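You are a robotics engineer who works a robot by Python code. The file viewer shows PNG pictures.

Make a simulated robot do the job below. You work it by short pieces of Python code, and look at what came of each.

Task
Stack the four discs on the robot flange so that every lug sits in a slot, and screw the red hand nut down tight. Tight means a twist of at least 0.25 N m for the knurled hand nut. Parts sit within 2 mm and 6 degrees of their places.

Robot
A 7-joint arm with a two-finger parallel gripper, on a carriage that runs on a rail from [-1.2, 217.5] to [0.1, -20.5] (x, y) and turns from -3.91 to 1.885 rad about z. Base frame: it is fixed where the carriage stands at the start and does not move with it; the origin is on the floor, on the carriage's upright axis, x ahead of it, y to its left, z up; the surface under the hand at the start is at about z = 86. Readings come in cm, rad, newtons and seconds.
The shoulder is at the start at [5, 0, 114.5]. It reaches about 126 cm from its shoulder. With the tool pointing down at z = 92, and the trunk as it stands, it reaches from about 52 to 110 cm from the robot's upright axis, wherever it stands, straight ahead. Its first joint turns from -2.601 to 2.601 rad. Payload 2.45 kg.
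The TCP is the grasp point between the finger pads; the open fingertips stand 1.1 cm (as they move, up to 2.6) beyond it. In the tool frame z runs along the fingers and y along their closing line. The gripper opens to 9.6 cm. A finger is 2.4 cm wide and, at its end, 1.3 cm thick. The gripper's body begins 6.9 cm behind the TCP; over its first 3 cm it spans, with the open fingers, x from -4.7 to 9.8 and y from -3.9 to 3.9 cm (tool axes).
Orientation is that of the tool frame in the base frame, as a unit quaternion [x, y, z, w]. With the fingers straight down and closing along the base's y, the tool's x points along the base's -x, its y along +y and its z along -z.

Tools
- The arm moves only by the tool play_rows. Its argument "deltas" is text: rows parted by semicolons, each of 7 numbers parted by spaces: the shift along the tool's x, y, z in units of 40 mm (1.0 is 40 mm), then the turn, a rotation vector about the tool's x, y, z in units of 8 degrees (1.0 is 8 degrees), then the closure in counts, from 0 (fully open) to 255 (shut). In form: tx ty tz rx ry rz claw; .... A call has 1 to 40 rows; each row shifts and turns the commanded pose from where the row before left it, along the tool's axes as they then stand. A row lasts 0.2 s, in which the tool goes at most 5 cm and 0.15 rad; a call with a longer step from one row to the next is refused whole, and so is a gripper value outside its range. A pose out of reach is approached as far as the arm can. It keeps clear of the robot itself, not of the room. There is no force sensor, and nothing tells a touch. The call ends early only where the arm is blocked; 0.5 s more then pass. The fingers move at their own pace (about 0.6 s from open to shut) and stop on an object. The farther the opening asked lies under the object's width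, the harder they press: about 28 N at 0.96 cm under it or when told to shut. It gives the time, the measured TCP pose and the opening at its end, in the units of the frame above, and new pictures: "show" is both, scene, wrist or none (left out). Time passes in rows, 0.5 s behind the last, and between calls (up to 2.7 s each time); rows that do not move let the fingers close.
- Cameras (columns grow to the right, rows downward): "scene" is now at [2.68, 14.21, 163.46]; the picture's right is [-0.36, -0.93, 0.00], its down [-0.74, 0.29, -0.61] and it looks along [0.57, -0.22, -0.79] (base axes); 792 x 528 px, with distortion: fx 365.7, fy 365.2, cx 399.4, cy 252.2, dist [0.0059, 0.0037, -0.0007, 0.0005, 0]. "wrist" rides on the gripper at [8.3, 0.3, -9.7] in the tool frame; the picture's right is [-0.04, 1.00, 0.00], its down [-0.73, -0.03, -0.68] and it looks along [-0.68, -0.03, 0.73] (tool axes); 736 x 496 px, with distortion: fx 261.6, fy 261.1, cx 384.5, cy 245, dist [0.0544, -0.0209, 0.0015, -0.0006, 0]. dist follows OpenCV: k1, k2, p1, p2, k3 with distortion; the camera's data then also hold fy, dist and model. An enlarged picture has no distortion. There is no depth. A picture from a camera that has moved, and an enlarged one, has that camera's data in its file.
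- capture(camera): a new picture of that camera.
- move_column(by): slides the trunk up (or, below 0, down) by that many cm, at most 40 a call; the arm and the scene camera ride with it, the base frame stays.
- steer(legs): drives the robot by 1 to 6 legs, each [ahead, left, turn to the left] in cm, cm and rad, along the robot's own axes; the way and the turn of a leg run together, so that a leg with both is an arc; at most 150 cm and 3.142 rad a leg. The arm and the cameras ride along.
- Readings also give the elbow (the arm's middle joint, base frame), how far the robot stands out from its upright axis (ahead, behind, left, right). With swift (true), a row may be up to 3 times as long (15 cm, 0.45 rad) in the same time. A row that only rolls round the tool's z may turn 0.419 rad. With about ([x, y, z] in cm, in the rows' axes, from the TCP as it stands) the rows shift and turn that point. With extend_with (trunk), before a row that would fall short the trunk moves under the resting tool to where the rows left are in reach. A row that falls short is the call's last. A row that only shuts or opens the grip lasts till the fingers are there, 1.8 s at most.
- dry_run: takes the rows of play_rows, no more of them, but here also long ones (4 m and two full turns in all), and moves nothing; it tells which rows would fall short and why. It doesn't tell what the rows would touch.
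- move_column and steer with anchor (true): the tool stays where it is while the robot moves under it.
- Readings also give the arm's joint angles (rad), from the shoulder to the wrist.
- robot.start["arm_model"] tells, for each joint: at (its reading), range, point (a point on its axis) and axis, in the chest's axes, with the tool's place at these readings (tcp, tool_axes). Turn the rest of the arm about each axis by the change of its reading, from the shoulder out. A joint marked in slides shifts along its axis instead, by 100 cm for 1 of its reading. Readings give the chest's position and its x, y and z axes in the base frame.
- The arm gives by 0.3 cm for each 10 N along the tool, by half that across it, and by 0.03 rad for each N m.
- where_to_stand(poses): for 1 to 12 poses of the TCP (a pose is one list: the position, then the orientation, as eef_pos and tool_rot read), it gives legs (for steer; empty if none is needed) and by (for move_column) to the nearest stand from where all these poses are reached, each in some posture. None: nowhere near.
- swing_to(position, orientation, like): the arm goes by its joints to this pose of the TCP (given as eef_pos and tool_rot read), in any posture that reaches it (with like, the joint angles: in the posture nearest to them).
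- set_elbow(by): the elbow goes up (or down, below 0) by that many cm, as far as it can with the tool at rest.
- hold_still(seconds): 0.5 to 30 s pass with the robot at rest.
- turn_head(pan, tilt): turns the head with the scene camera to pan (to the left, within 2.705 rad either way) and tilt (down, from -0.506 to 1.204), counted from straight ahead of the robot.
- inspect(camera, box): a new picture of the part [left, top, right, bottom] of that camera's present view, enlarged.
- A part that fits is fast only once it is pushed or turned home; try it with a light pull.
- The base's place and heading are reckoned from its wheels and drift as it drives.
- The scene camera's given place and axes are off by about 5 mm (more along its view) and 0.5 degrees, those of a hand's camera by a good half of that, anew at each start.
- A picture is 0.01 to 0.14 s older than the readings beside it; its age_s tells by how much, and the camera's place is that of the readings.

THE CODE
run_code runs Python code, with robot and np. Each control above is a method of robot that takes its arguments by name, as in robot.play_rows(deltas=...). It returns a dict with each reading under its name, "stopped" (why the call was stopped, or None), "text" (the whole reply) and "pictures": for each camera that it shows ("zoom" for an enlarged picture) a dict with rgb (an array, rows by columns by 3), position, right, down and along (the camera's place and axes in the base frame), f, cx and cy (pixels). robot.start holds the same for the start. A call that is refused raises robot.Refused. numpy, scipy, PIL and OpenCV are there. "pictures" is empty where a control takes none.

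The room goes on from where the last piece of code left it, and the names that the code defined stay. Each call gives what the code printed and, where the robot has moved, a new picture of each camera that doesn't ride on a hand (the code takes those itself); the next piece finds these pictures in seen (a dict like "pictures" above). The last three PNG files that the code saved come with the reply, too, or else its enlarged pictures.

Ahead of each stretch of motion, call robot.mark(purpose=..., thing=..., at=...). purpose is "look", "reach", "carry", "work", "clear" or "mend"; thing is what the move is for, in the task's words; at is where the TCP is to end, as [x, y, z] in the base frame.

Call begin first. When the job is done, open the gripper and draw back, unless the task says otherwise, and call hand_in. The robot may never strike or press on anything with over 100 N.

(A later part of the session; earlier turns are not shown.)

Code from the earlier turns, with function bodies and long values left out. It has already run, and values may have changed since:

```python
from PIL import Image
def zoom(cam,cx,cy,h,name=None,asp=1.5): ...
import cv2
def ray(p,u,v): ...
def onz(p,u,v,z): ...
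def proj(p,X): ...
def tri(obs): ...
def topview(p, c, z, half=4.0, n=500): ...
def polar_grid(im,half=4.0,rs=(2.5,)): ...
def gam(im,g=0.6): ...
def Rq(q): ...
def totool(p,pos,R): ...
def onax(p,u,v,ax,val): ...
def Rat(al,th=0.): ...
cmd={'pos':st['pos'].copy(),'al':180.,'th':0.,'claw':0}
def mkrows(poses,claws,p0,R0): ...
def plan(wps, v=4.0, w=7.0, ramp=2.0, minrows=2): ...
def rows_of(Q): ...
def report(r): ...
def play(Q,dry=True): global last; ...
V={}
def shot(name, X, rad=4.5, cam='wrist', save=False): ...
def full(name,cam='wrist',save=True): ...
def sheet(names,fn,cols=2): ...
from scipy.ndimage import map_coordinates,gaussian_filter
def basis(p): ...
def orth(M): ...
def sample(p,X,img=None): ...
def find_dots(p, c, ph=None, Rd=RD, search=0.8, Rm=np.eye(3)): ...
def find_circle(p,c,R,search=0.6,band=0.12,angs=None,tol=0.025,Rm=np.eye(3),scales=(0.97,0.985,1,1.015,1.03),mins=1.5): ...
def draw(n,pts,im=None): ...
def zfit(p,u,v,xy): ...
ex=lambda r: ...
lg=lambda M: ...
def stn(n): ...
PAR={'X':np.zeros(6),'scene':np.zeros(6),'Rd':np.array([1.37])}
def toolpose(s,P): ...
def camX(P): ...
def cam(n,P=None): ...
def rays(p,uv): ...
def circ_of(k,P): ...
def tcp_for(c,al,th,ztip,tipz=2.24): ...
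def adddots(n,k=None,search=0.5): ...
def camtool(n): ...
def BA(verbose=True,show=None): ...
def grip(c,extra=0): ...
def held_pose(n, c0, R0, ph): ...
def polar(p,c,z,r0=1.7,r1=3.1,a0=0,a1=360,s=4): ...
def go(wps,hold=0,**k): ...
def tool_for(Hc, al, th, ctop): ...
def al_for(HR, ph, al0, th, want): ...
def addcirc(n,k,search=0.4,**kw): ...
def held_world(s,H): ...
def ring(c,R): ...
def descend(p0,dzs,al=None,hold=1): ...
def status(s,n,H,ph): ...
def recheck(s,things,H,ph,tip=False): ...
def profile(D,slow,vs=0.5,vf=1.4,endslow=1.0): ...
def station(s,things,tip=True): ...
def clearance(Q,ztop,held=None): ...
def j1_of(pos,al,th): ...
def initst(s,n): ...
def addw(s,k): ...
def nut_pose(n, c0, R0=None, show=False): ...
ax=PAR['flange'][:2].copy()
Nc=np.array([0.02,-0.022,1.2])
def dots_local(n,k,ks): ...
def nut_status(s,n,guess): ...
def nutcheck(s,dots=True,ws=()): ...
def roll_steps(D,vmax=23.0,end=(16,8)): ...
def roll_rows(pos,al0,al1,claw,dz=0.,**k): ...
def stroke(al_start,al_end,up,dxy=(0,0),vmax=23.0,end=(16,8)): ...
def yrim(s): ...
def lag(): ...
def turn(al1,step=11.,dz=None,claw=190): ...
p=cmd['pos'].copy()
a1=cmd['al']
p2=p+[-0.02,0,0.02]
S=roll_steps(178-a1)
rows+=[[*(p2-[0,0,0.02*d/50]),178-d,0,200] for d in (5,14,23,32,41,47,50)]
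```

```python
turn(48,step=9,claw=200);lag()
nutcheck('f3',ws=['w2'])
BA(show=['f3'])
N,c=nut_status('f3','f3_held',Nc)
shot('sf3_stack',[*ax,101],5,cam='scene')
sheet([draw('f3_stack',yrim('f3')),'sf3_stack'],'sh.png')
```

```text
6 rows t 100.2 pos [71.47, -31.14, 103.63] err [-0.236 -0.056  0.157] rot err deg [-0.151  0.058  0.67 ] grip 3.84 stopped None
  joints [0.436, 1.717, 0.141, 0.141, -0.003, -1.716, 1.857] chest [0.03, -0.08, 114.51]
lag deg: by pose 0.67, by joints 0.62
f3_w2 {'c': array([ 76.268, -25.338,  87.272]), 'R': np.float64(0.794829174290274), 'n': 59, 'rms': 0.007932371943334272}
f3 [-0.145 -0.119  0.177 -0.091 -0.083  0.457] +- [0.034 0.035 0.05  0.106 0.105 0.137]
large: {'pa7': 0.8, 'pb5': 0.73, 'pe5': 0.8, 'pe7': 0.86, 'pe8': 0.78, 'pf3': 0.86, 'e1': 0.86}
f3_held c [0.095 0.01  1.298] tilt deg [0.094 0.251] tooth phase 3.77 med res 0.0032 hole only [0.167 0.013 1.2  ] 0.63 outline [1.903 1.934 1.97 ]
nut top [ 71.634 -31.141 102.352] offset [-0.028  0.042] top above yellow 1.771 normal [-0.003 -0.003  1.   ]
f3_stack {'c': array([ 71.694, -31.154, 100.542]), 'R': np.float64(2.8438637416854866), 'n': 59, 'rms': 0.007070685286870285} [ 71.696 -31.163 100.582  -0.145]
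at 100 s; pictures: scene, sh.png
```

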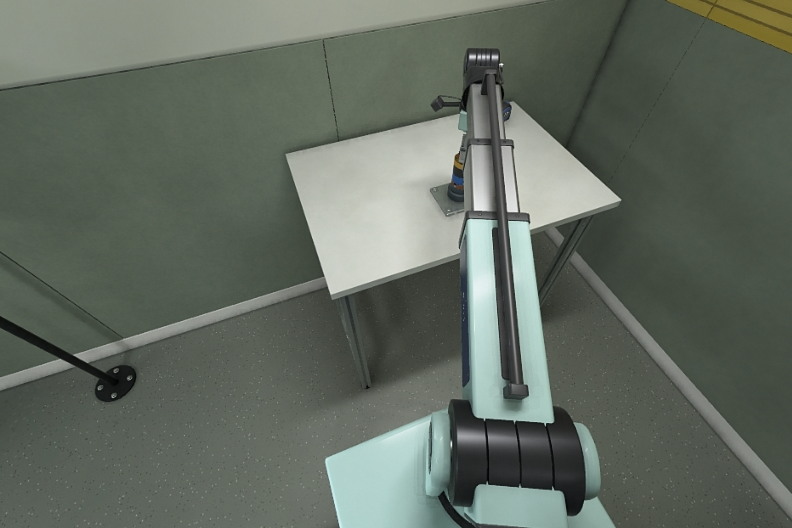

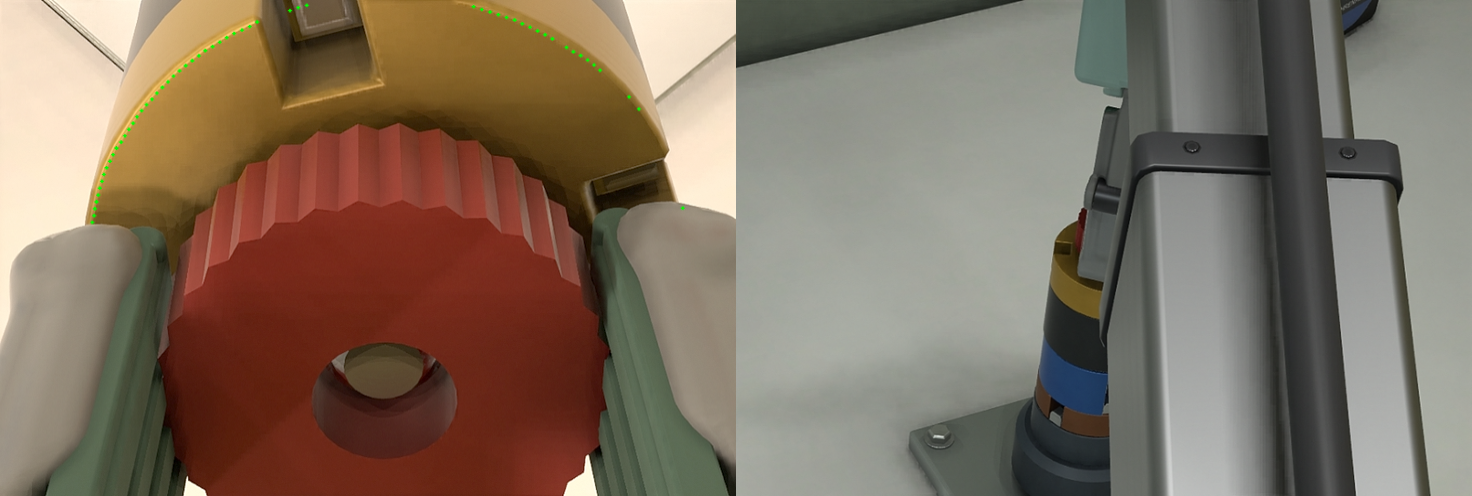

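```python
p=cmd['pos'].copy()
play(np.array([[*p,48-d,0,255] for d in (1,4,8,11,13)]));lag()
nutcheck('f4',ws=['w2'])
BA(show=['f3','f4'])
N,c=nut_status('f4','f4_held',Nc)
def yaw_by_slots(s):
    # hand yaw error from the picture alone: correlate the yellow disc and plate between stations
    return np.degrees(PAR[s][5])
for s in ('f2','f3','f4'):
    ph_=nut_pose(s+'_held',Nc)[2];al=np.degrees(np.arctan2(V[s+'_held']['cmdR'][1,0],V[s+'_held']['cmdR'][0,0]))
    print(s,'cmd yaw',round(al,2),'lag',round(yaw_by_slots(s),2),'nut tooth phase in the room',round((al+yaw_by_slots(s)+ph_)%10,2))
sheet(['f3_stack','f4_stack'],'sh.png')
```

```text
5 rows t 101.6 pos [71.49, -31.11, 103.62] err [-0.216 -0.026  0.147] rot err deg [-0.109 -0.034  0.638] grip 3.84 stopped None
  joints [0.436, 1.717, 0.141, 0.141, -0.002, -1.716, 2.082] chest [0.03, -0.09, 114.51]
lag deg: by pose 0.64, by joints 0.73
f4_w2 {'c': array([ 76.356, -25.392,  87.27 ]), 'R': np.float64(0.797874945065489), 'n': 76, 'rms': 0.008787810483668987}
f3 [-0.147 -0.121  0.177 -0.093 -0.08   0.457] +- [0.034 0.035 0.05  0.106 0.104 0.137]
f4 [-0.119 -0.074  0.138 -0.01  -0.044  0.523] +- [0.034 0.035 0.049 0.108 0.103 0.139]
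large: {'pa7': 0.81, 'pb5': 0.73, 'pe5': 0.81, 'pe7': 0.86, 'pe8': 0.78, 'pf3': 0.86, 'pf4': 0.86, 'e1': 0.86}
f4_held c [0.058 0.013 1.296] tilt deg [0.101 0.113] tooth phase 5.1 med res 0.0039 hole only [0.129 0.015 1.2  ] 0.6312 outline [1.907 1.938 1.97 ]
nut top [ 71.643 -31.134 102.315] offset [-0.017  0.049] top above yellow 1.731 normal [-0.001 -0.002  1.   ]
f2_held c [0.068 0.008 1.301] tilt deg [0.117 0.136] tooth phase 6.21 med res 0.003 hole only [0.141 0.01  1.2  ] 0.6306 outline [1.905 1.936 1.972]
f2 cmd yaw 93.0 lag 0.25 nut tooth phase in the room 9.46
f3_held c [0.097 0.01  1.294] tilt deg [0.104 0.257] tooth phase 3.77 med res 0.0032 hole only [0.166 0.012 1.2  ] 0.6301 outline [1.903 1.935 1.971]
f3 cmd yaw 48.0 lag 0.46 nut tooth phase in the room 2.22
f4_held c [0.058 0.013 1.296] tilt deg [0.101 0.113] tooth phase 5.1 med res 0.0039 hole only [0.129 0.015 1.2  ] 0.6312 outline [1.907 1.938 1.97 ]
f4 cmd yaw 35.0 lag 0.52 nut tooth phase in the room 0.62
at 102 s; pictures: scene, sh.png
```

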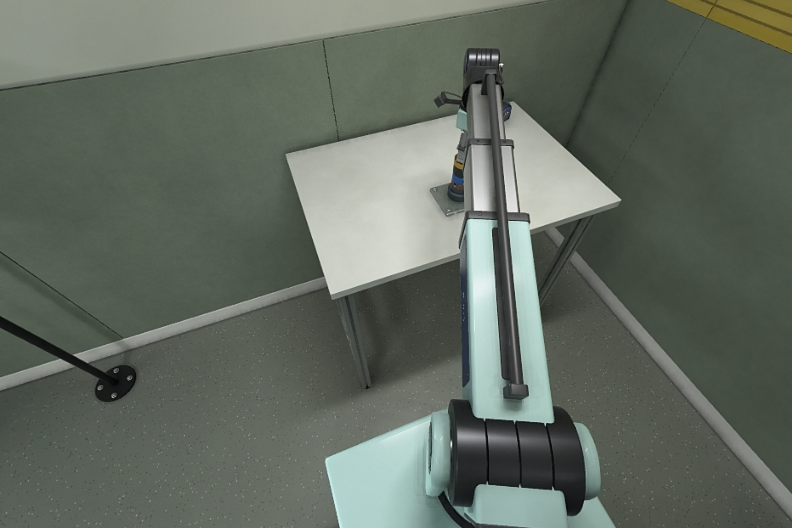

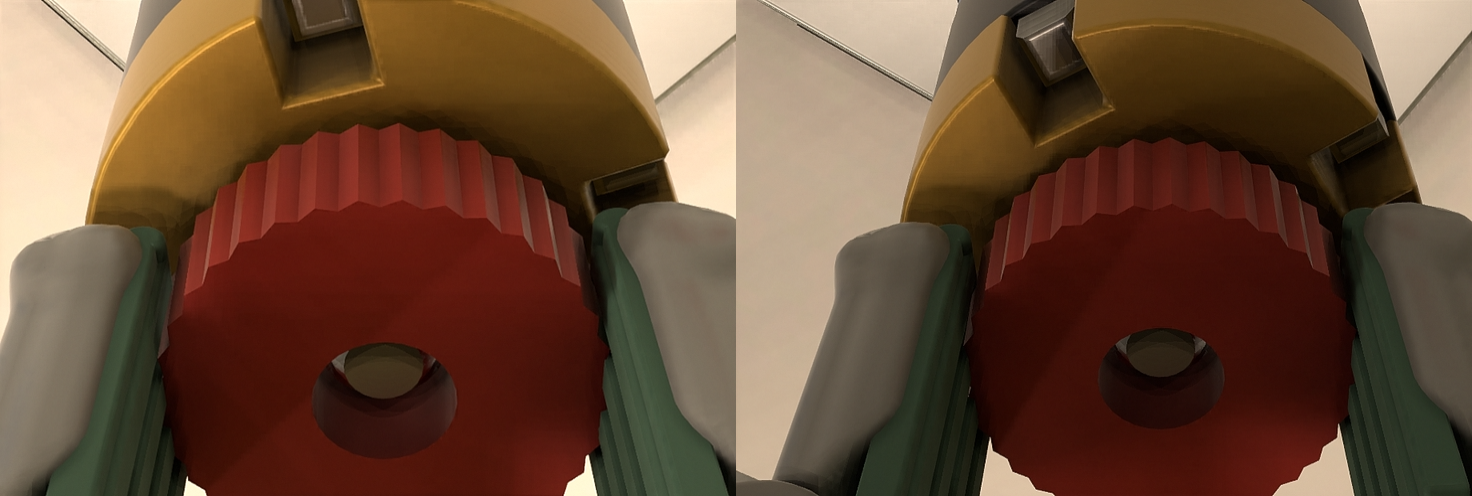

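```python
def nut_top(n,half=2.1,s=0.006):
    c_,R_,ph_=nut_pose(n,Nc);g=np.arange(-half,half,s);A,B=np.meshgrid(g,g,indexing='ij')
    return np.nan_to_num(sample(camtool(n),c_+A[...,None]*R_[:,0]+B[...,None]*R_[:,1])),c_,R_
ims=[];POL={}
for s in('f1','f2','f3','f4'):
    im,c_,R_=nut_top(s+'_held');L=np.log(im[...,0]+5);hp=gaussian_filter(L,1.5)-gaussian_filter(L,10)
    ims.append(np.repeat(np.clip(128+hp*9000,0,255)[...,None],3,-1).astype(np.uint8))
    an=np.radians(np.arange(0,360,0.25));rs=np.arange(0.8,1.8,0.008)
    POL[s]=map_coordinates(hp,[(2.1+rs[:,None]*np.cos(an))/0.006,(2.1+rs[:,None]*np.sin(an))/0.006],order=1).clip(-0.006,0.006)
for a_,b_ in(('f1','f2'),('f2','f3'),('f3','f4')):
    sh=np.arange(-40,200);cc=np.array([np.corrcoef(np.roll(POL[a_],k,1).ravel(),POL[b_].ravel())[0,1] for k in sh])
    pk=[i for i in range(1,len(cc)-1) if cc[i]>cc[i-1] and cc[i]>cc[i+1]];pk.sort(key=lambda i:-cc[i])
    print(a_,b_,[(sh[i]*0.25,round(cc[i],3)) for i in pk[:5]])
Image.fromarray(np.vstack([np.hstack(ims[:2]),np.hstack(ims[2:])])).save('tv.png')
```

```text
f1_held c [0.068 0.007 1.299] tilt deg [0.043 0.189] tooth phase 6.19 med res 0.0033 hole only [0.141 0.009 1.2  ] 0.6301 outline [1.907 1.935 1.971]
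f2_held c [0.068 0.008 1.301] tilt deg [0.117 0.136] tooth phase 6.21 med res 0.003 hole only [0.141 0.01  1.2  ] 0.6306 outline [1.905 1.936 1.972]
f3_held c [0.097 0.01  1.294] tilt deg [0.104 0.257] tooth phase 3.77 med res 0.0032 hole only [0.166 0.012 1.2  ] 0.6301 outline [1.903 1.935 1.971]
f4_held c [0.058 0.013 1.296] tilt deg [0.101 0.113] tooth phase 5.1 med res 0.0039 hole only [0.129 0.015 1.2  ] 0.6312 outline [1.907 1.938 1.97 ]
f1 f2 [(np.float64(19.5), np.float64(0.03)), (np.float64(35.75), np.float64(0.029)), (np.float64(39.5), np.float64(0.027)), (np.float64(3.75), np.float64(0.024)), (np.float64(10.0), np.float64(0.023))]
f2 f3 [(np.float64(42.0), np.float64(0.035)), (np.float64(23.25), np.float64(0.034)), (np.float64(29.75), np.float64(0.034)), (np.float64(-7.75), np.float64(0.031)), (np.float64(44.25), np.float64(0.03))]
f3 f4 [(np.float64(-8.75), np.float64(0.039)), (np.float64(-6.25), np.float64(0.038)), (np.float64(6.75), np.float64(0.031)), (np.float64(8.75), np.float64(0.024)), (np.float64(19.5), np.float64(0.016))]
at 102 s; pictures: tv.png
```

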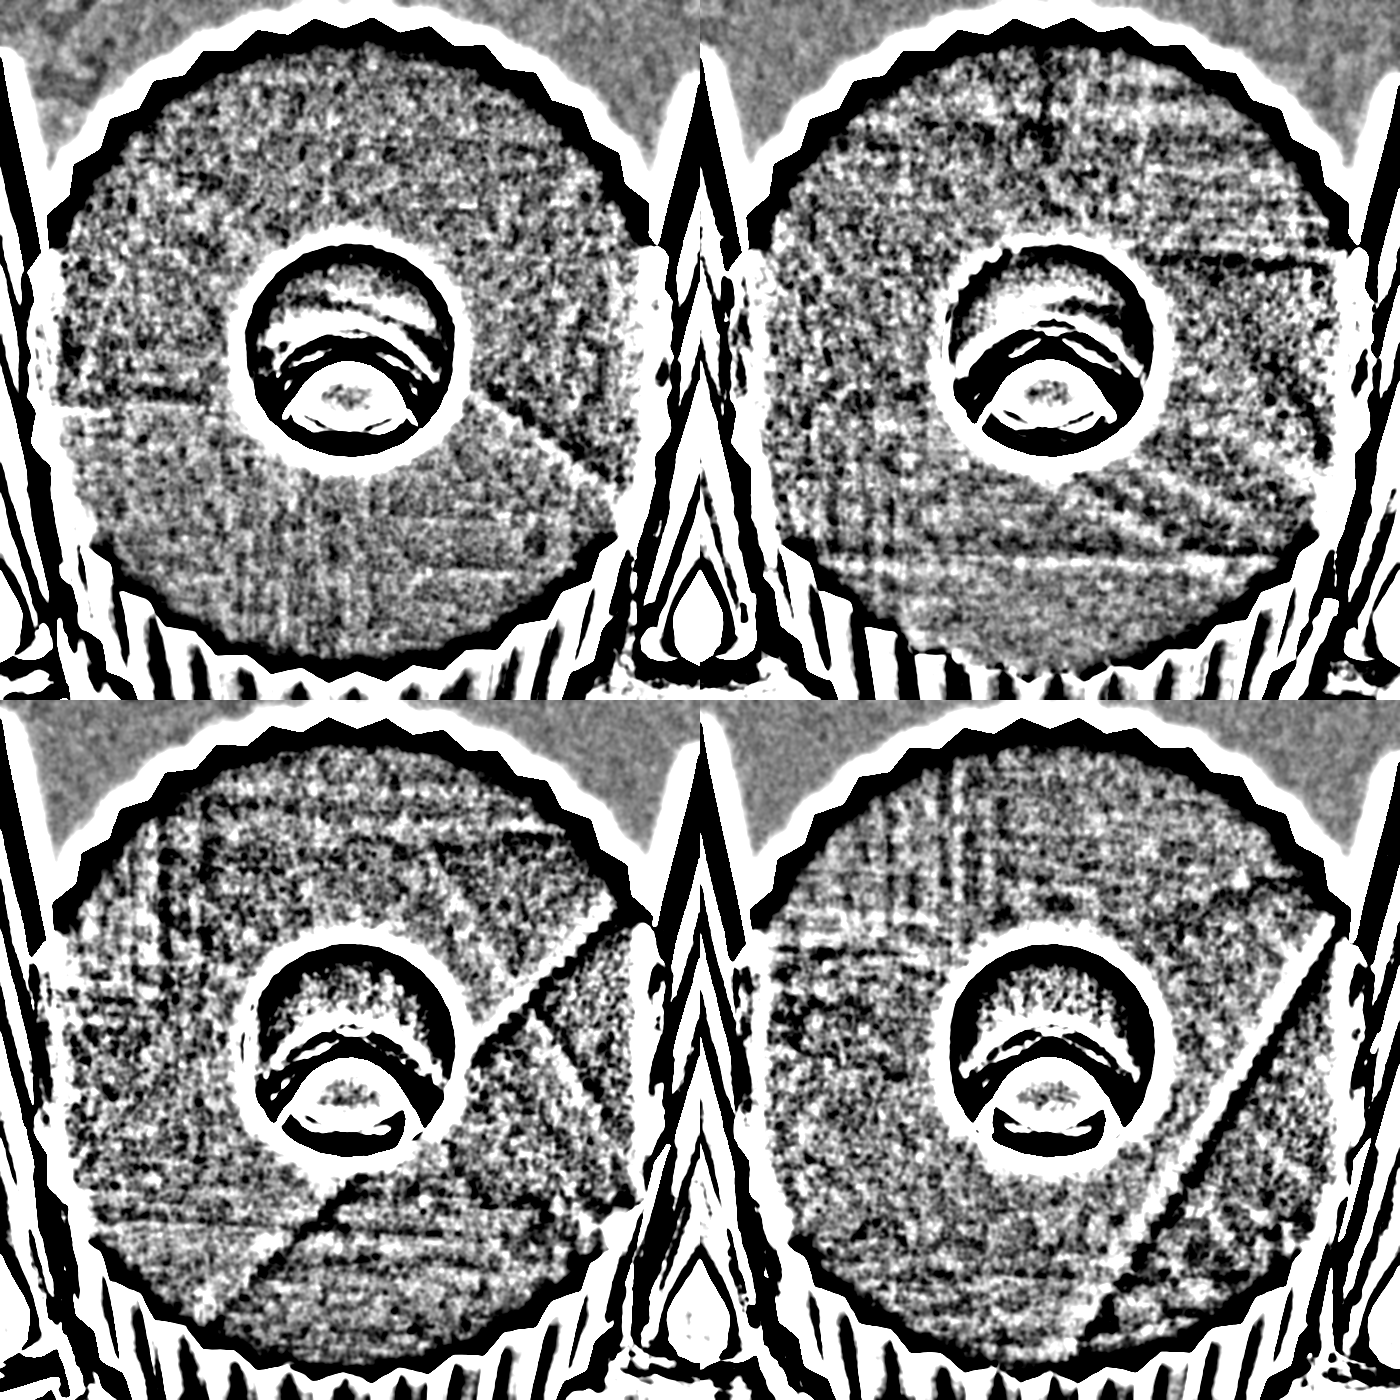

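```python
p=cmd['pos'].copy()
play(np.array([[*p,35-d,0,255] for d in (2,5)]));lag()
nutcheck('f5',ws=['w2'])
BA(show=['f5'])
N,c=nut_status('f5','f5_held',Nc)
for s in ('f4','f5'):
    ph_=nut_pose(s+'_held',Nc)[2];al=np.degrees(np.arctan2(V[s+'_held']['cmdR'][1,0],V[s+'_held']['cmdR'][0,0]))
    print(s,'cmd yaw',round(al,2),'lag',round(yaw_by_slots(s),2),'nut tooth phase in the room',round((al+yaw_by_slots(s)+ph_)%10,2))
sheet(['f4_stack','f5_stack'],'sh.png')
```

```text
2 rows t 102.6 pos [71.51, -31.1, 103.63] err [-0.196 -0.016  0.157] rot err deg [-0.111 -0.03   1.103] grip 3.84 stopped None
  joints [0.436, 1.717, 0.141, 0.141, -0.002, -1.717, 2.164] chest [0.03, -0.07, 114.51]
lag deg: by pose 1.10, by joints 1.03
f5_w2 {'c': array([ 76.427, -25.401,  87.273]), 'R': np.float64(0.806261837422207), 'n': 76, 'rms': 0.005232114885812136}
f5 [-0.11  -0.069  0.144  0.046  0.046  0.856] +- [0.035 0.036 0.049 0.109 0.106 0.147]
large: {'pa7': 0.81, 'pb5': 0.73, 'pe5': 0.81, 'pe7': 0.86, 'pe8': 0.78, 'pf3': 0.86, 'pf4': 0.86, 'pf5': 1.08, 'e1': 0.86}
f5_held c [0.033 0.007 1.3  ] tilt deg [-0.007  0.261] tooth phase 5.81 med res 0.0037 hole only [0.108 0.009 1.2  ] 0.6296 outline [1.906 1.935 1.969]
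nut top [ 71.627 -31.14  102.317] offset [-0.034  0.044] top above yellow 1.73 normal [-0.003 -0.003  1.   ]
f4_held c [0.06  0.012 1.292] tilt deg [0.101 0.116] tooth phase 5.1 med res 0.0035 hole only [0.128 0.014 1.2  ] 0.6312 outline [1.907 1.938 1.97 ]
f4 cmd yaw 35.0 lag 0.52 nut tooth phase in the room 0.62
f5_held c [0.033 0.007 1.3  ] tilt deg [-0.007  0.261] tooth phase 5.81 med res 0.0037 hole only [0.108 0.009 1.2  ] 0.6296 outline [1.906 1.935 1.969]
f5 cmd yaw 30.0 lag 0.86 nut tooth phase in the room 6.66
at 103 s; pictures: scene, sh.png
```

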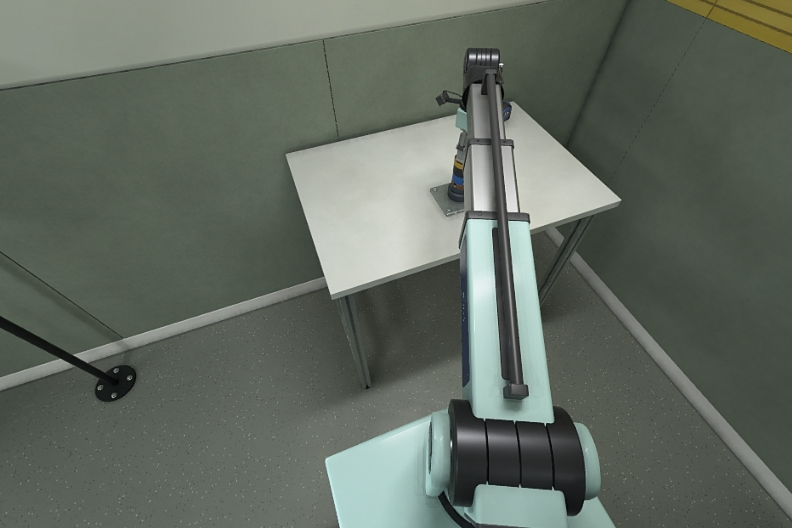

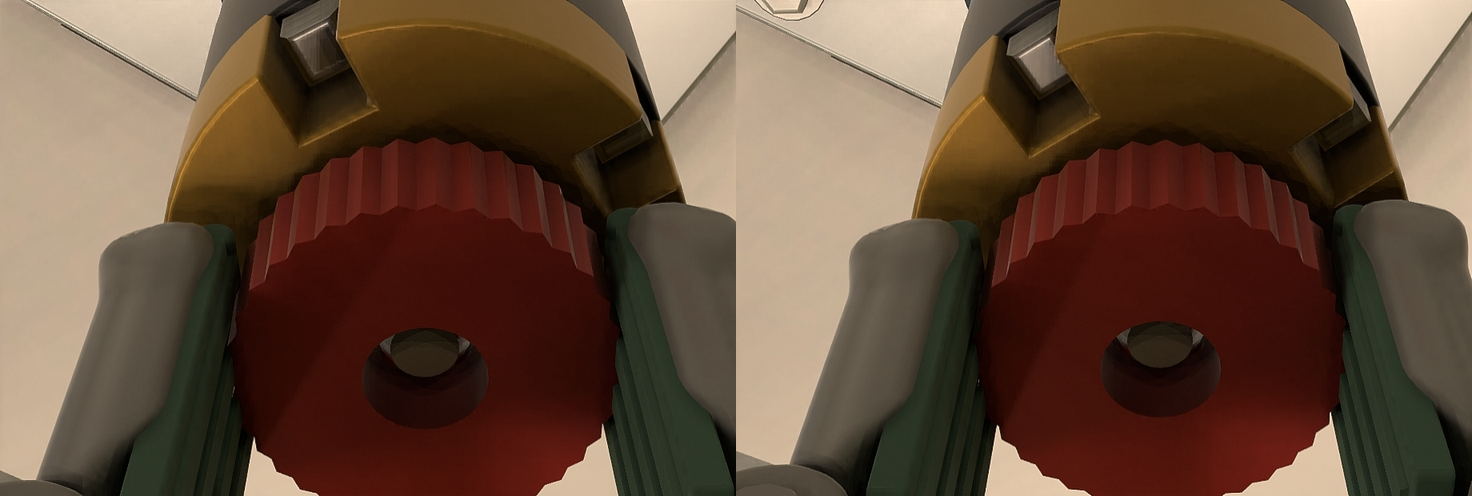

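```python
p=cmd['pos'].copy()
play(np.array([[*p,30-d,0,255] for d in (2.5,5.5,8)]));lag()
nutcheck('f6',ws=['w2'])
BA(show=['f6'])
N,c=nut_status('f6','f6_held',Nc)
for s in ('f5','f6'):
    ph_=nut_pose(s+'_held',Nc)[2];al=np.degrees(np.arctan2(V[s+'_held']['cmdR'][1,0],V[s+'_held']['cmdR'][0,0]))
    print(s,'cmd yaw',round(al,2),'lag',round(yaw_by_slots(s),2),'nut tooth phase in the room',round((al+yaw_by_slots(s)+ph_)%10,2))
sheet(['f5_stack','f6_stack'],'sh.png')
```

```text
3 rows t 103.6 pos [71.72, -31.16, 103.64] err [ 0.014 -0.076  0.167] rot err deg [-0.022  0.112  1.181] grip 3.87 stopped None
  joints [0.436, 1.717, 0.143, 0.143, -0.002, -1.719, 2.3] chest [0.04, -0.07, 114.51]
lag deg: by pose 1.18, by joints 1.24
f6_w2 {'c': array([ 76.449, -25.449,  87.275]), 'R': np.float64(0.8079260327353636), 'n': 77, 'rms': 0.007261834469666606}
f6 [-0.046 -0.064  0.159  0.178  0.136  1.004] +- [0.033 0.035 0.049 0.108 0.102 0.141]
large: {'pa7': 0.81, 'pb5': 0.72, 'pe5': 0.82, 'pe7': 0.87, 'pe8': 0.78, 'pf3': 0.87, 'pf4': 0.86, 'pf5': 1.08, 'pf6': 1.03, 'e1': 0.86}
f6_held c [-0.031  0.006  1.294] tilt deg [-0.069  0.29 ] tooth phase 8.48 med res 0.0033 hole only [0.039 0.008 1.2  ] 0.6296 outline [1.906 1.934 1.969]
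nut top [ 71.631 -31.161 102.338] offset [-0.031  0.026] top above yellow 1.747 normal [-0.003 -0.004  1.   ]
f5_held c [0.033 0.005 1.296] tilt deg [0.011 0.253] tooth phase 5.8 med res 0.0037 hole only [0.104 0.007 1.2  ] 0.63 outline [1.907 1.935 1.97 ]
f5 cmd yaw 30.0 lag 0.85 nut tooth phase in the room 6.65
f6_held c [-0.031  0.006  1.294] tilt deg [-0.069  0.29 ] tooth phase 8.48 med res 0.0033 hole only [0.039 0.008 1.2  ] 0.6296 outline [1.906 1.934 1.969]
f6 cmd yaw 22.0 lag 1.0 nut tooth phase in the room 1.48
at 104 s; pictures: scene, sh.png
```

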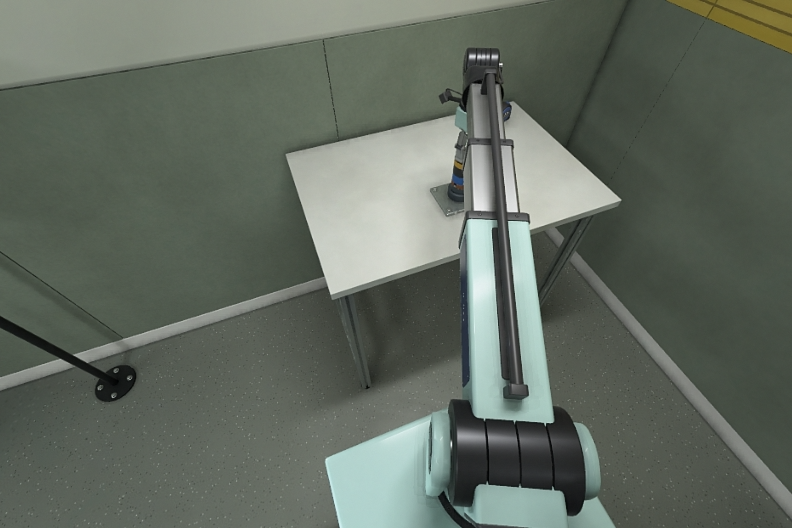

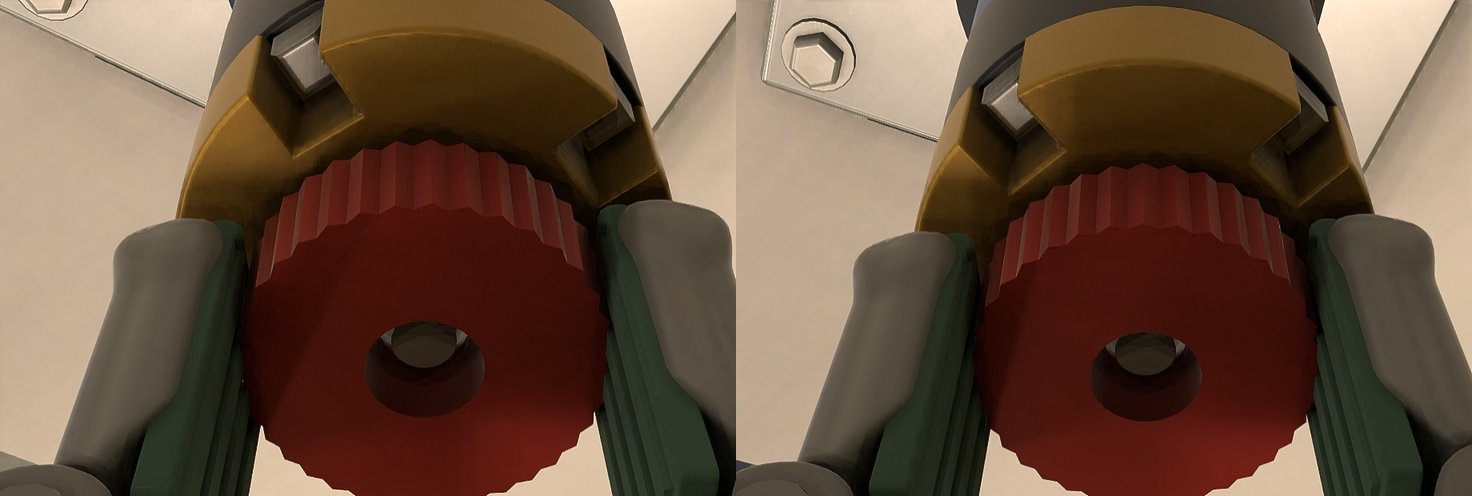

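```python
rows=[]
for n in('e9_stack','f3_stack','f6_stack'):
    im=polar(cam(n),PAR['yellowS'],PAR['yellowS'][2]-0.02,r0=1.9,r1=3.2,a0=-60,a1=100,s=8);rows.append(cv2.resize(im,None,fx=1,fy=1.6))
Image.fromarray(np.vstack(rows)).save('tv.png')
```

```text
at 104 s; pictures: tv.png
```

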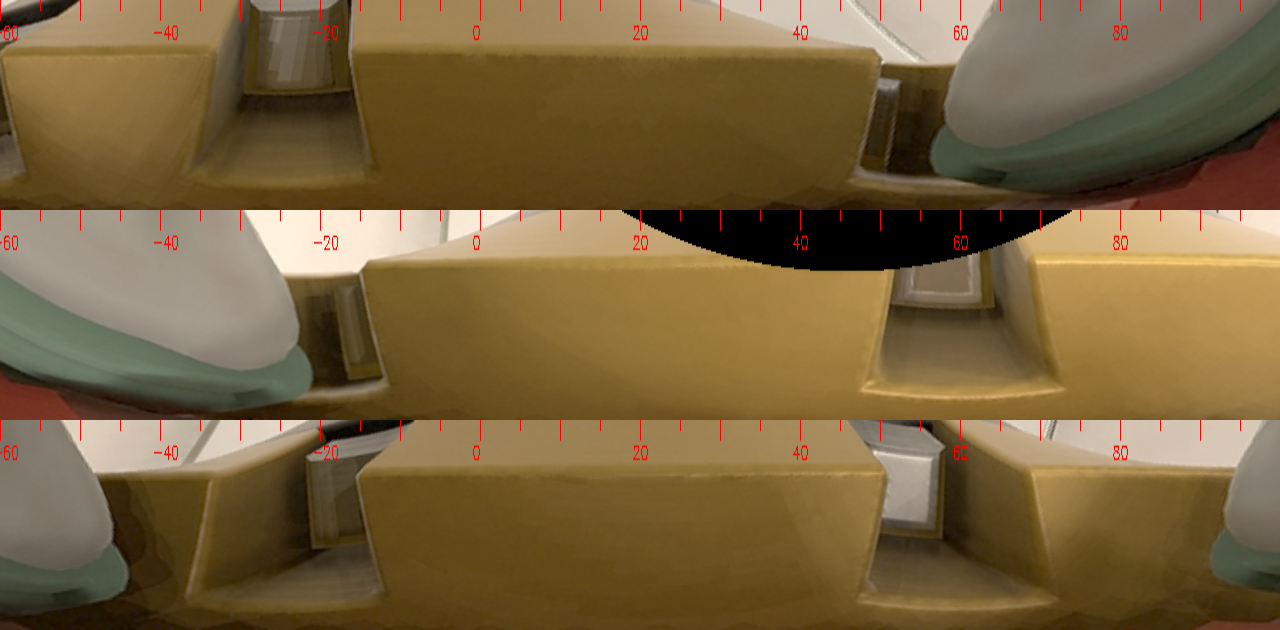

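```python
p=cmd['pos'].copy();a1=cmd['al']
robot.mark(purpose='clear',thing='red hand nut',at=[72.0,-42.0,114.0])
cmd['claw']=70
Q=plan([(p[0],p[1],p[2]+3.5,a1,0,30),(p[0],p[1]-3,p[2]+8,a1+15,0,0),(72,-42,114,a1+55,0,0)],v=3.0)
cmd['claw']=255
play(np.vstack([[[*p,a1,0,70]],Q]))
full('g1');shot('g1_stack',[*ax,97],7);shot('sg1_stack',[*ax,96],5,cam='scene');shot('g1_top',[*ax,101.5],3.6)
sheet(['g1','g1_stack','sg1_stack','g1_top'],'sh.png')
```

```text
13 rows t 107.2 pos [72.01, -41.98, 114.25] err [0.01 0.02 0.25] rot err deg [-0.214  0.269  0.087] grip 9.47 stopped None
  joints [0.559, 1.834, 0.18, 0.18, -0.003, -1.836, 1.236] chest [0.04, -0.08, 114.51]
at 107 s; pictures: scene, g1.png, sh.png
```

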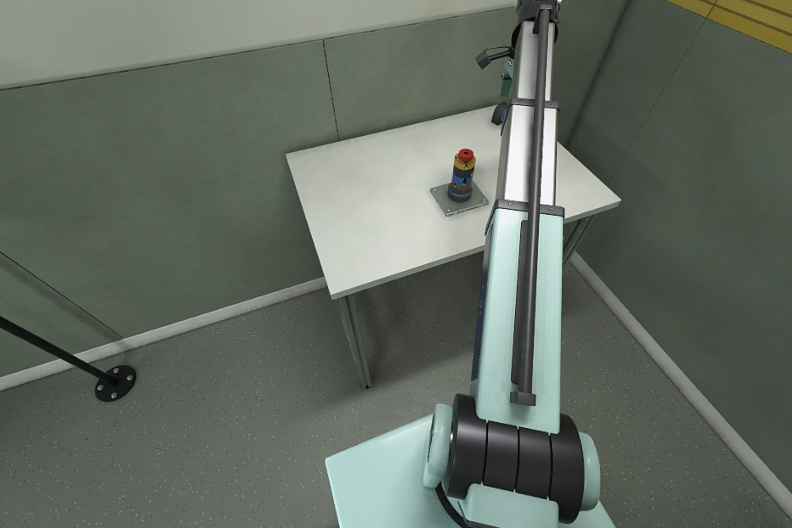

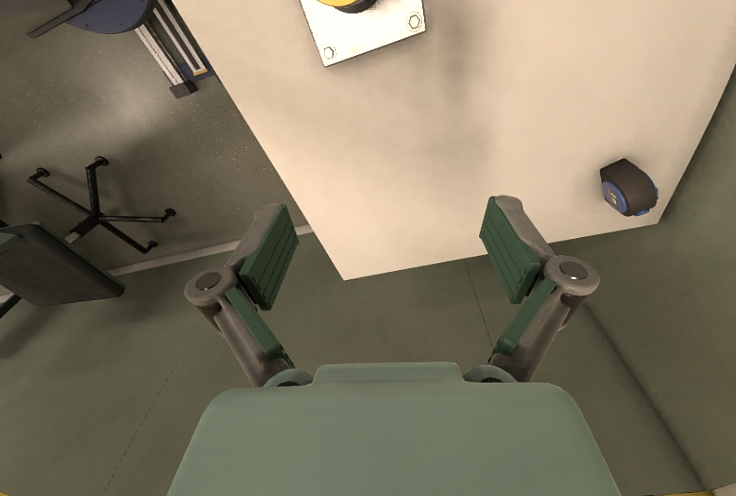

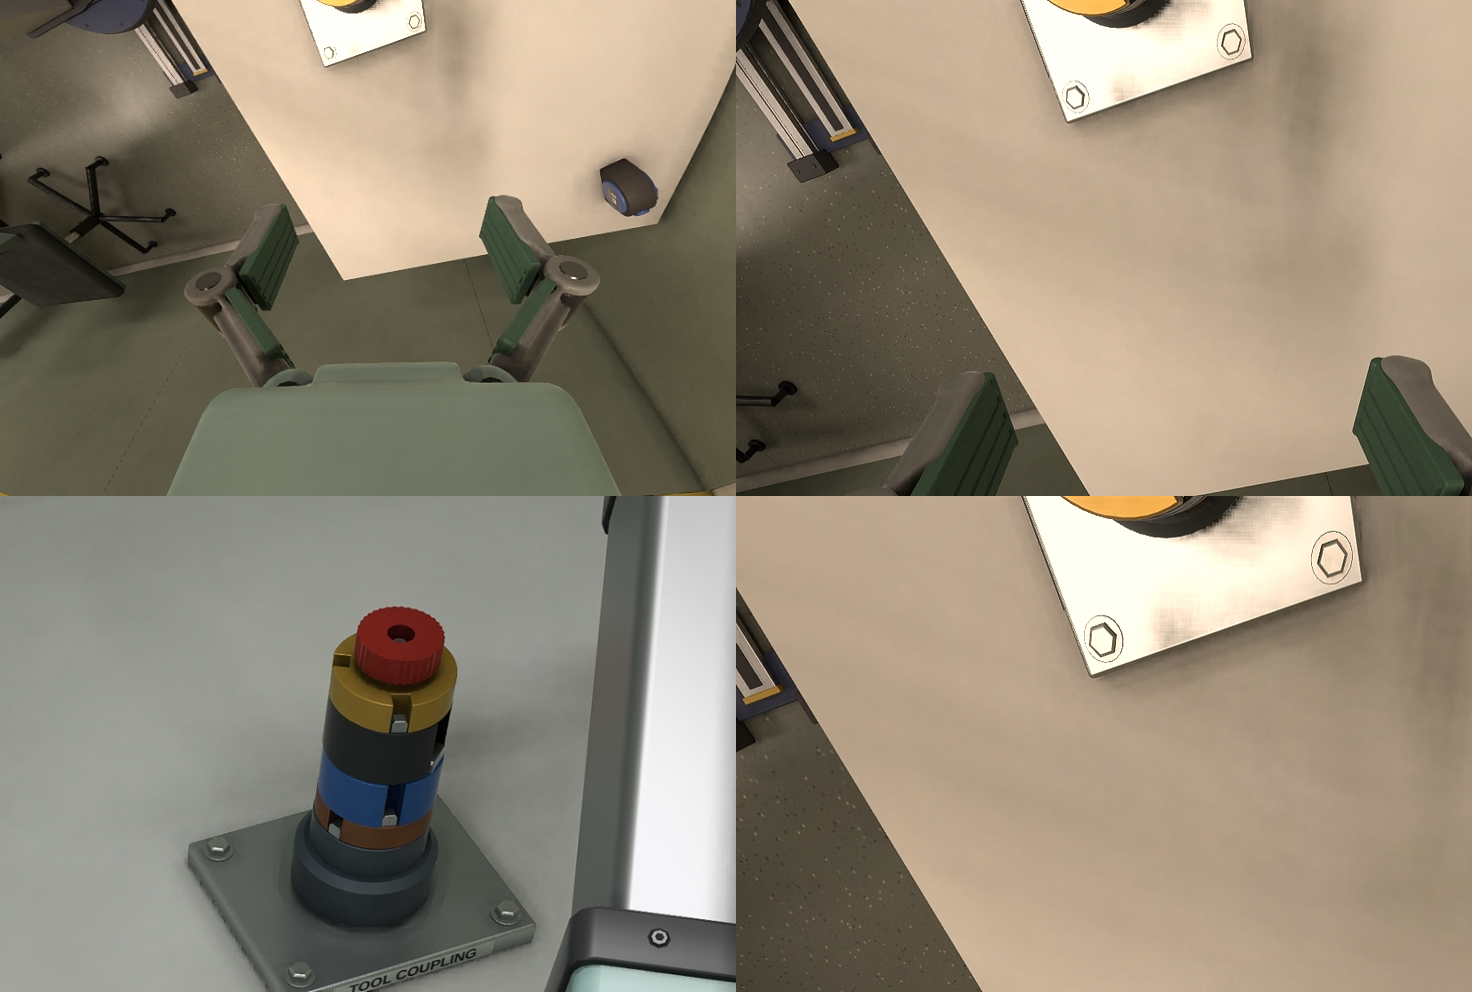

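```python
p_=cam('sg1_stack');pts,i=find_circle(p_,[*PAR['flange'][:2],102.33],0.635,search=0.25,band=0.06,scales=(1,));print(i)
uv=proj(p_,i['c'])[0];z,d=zfit(p_,*uv,PAR['flange'][:2]);print('nut top above yellow',z-PAR['yellowS'][2],'off axis',d)
Image.fromarray(cv2.resize(gam(p_['rgb'],0.7)[90:470,270:550],None,fx=2.5,fy=2.5,interpolation=cv2.INTER_CUBIC)).save('tv.png')
```

```text
{'c': array([ 71.637, -31.173, 102.33 ]), 'R': np.float64(0.6304452186490124), 'n': 87, 'rms': 0.006149237069927635}
nut top above yellow 1.7181448577162826 off axis 0.00102982276536391
at 107 s; pictures: tv.png
```

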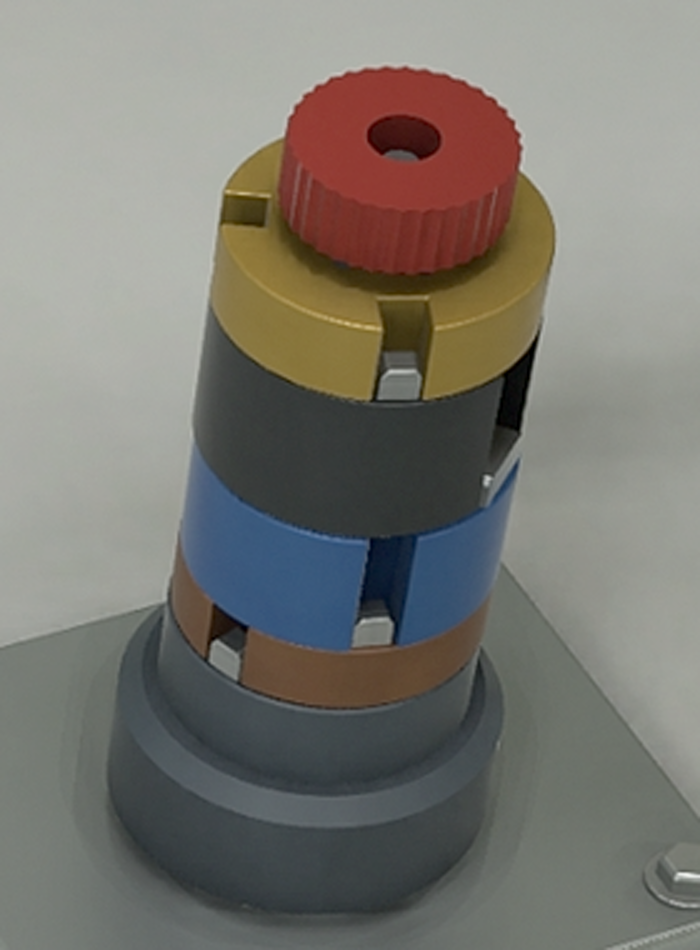

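Request:
hand_in()

```text
Handed in.
```

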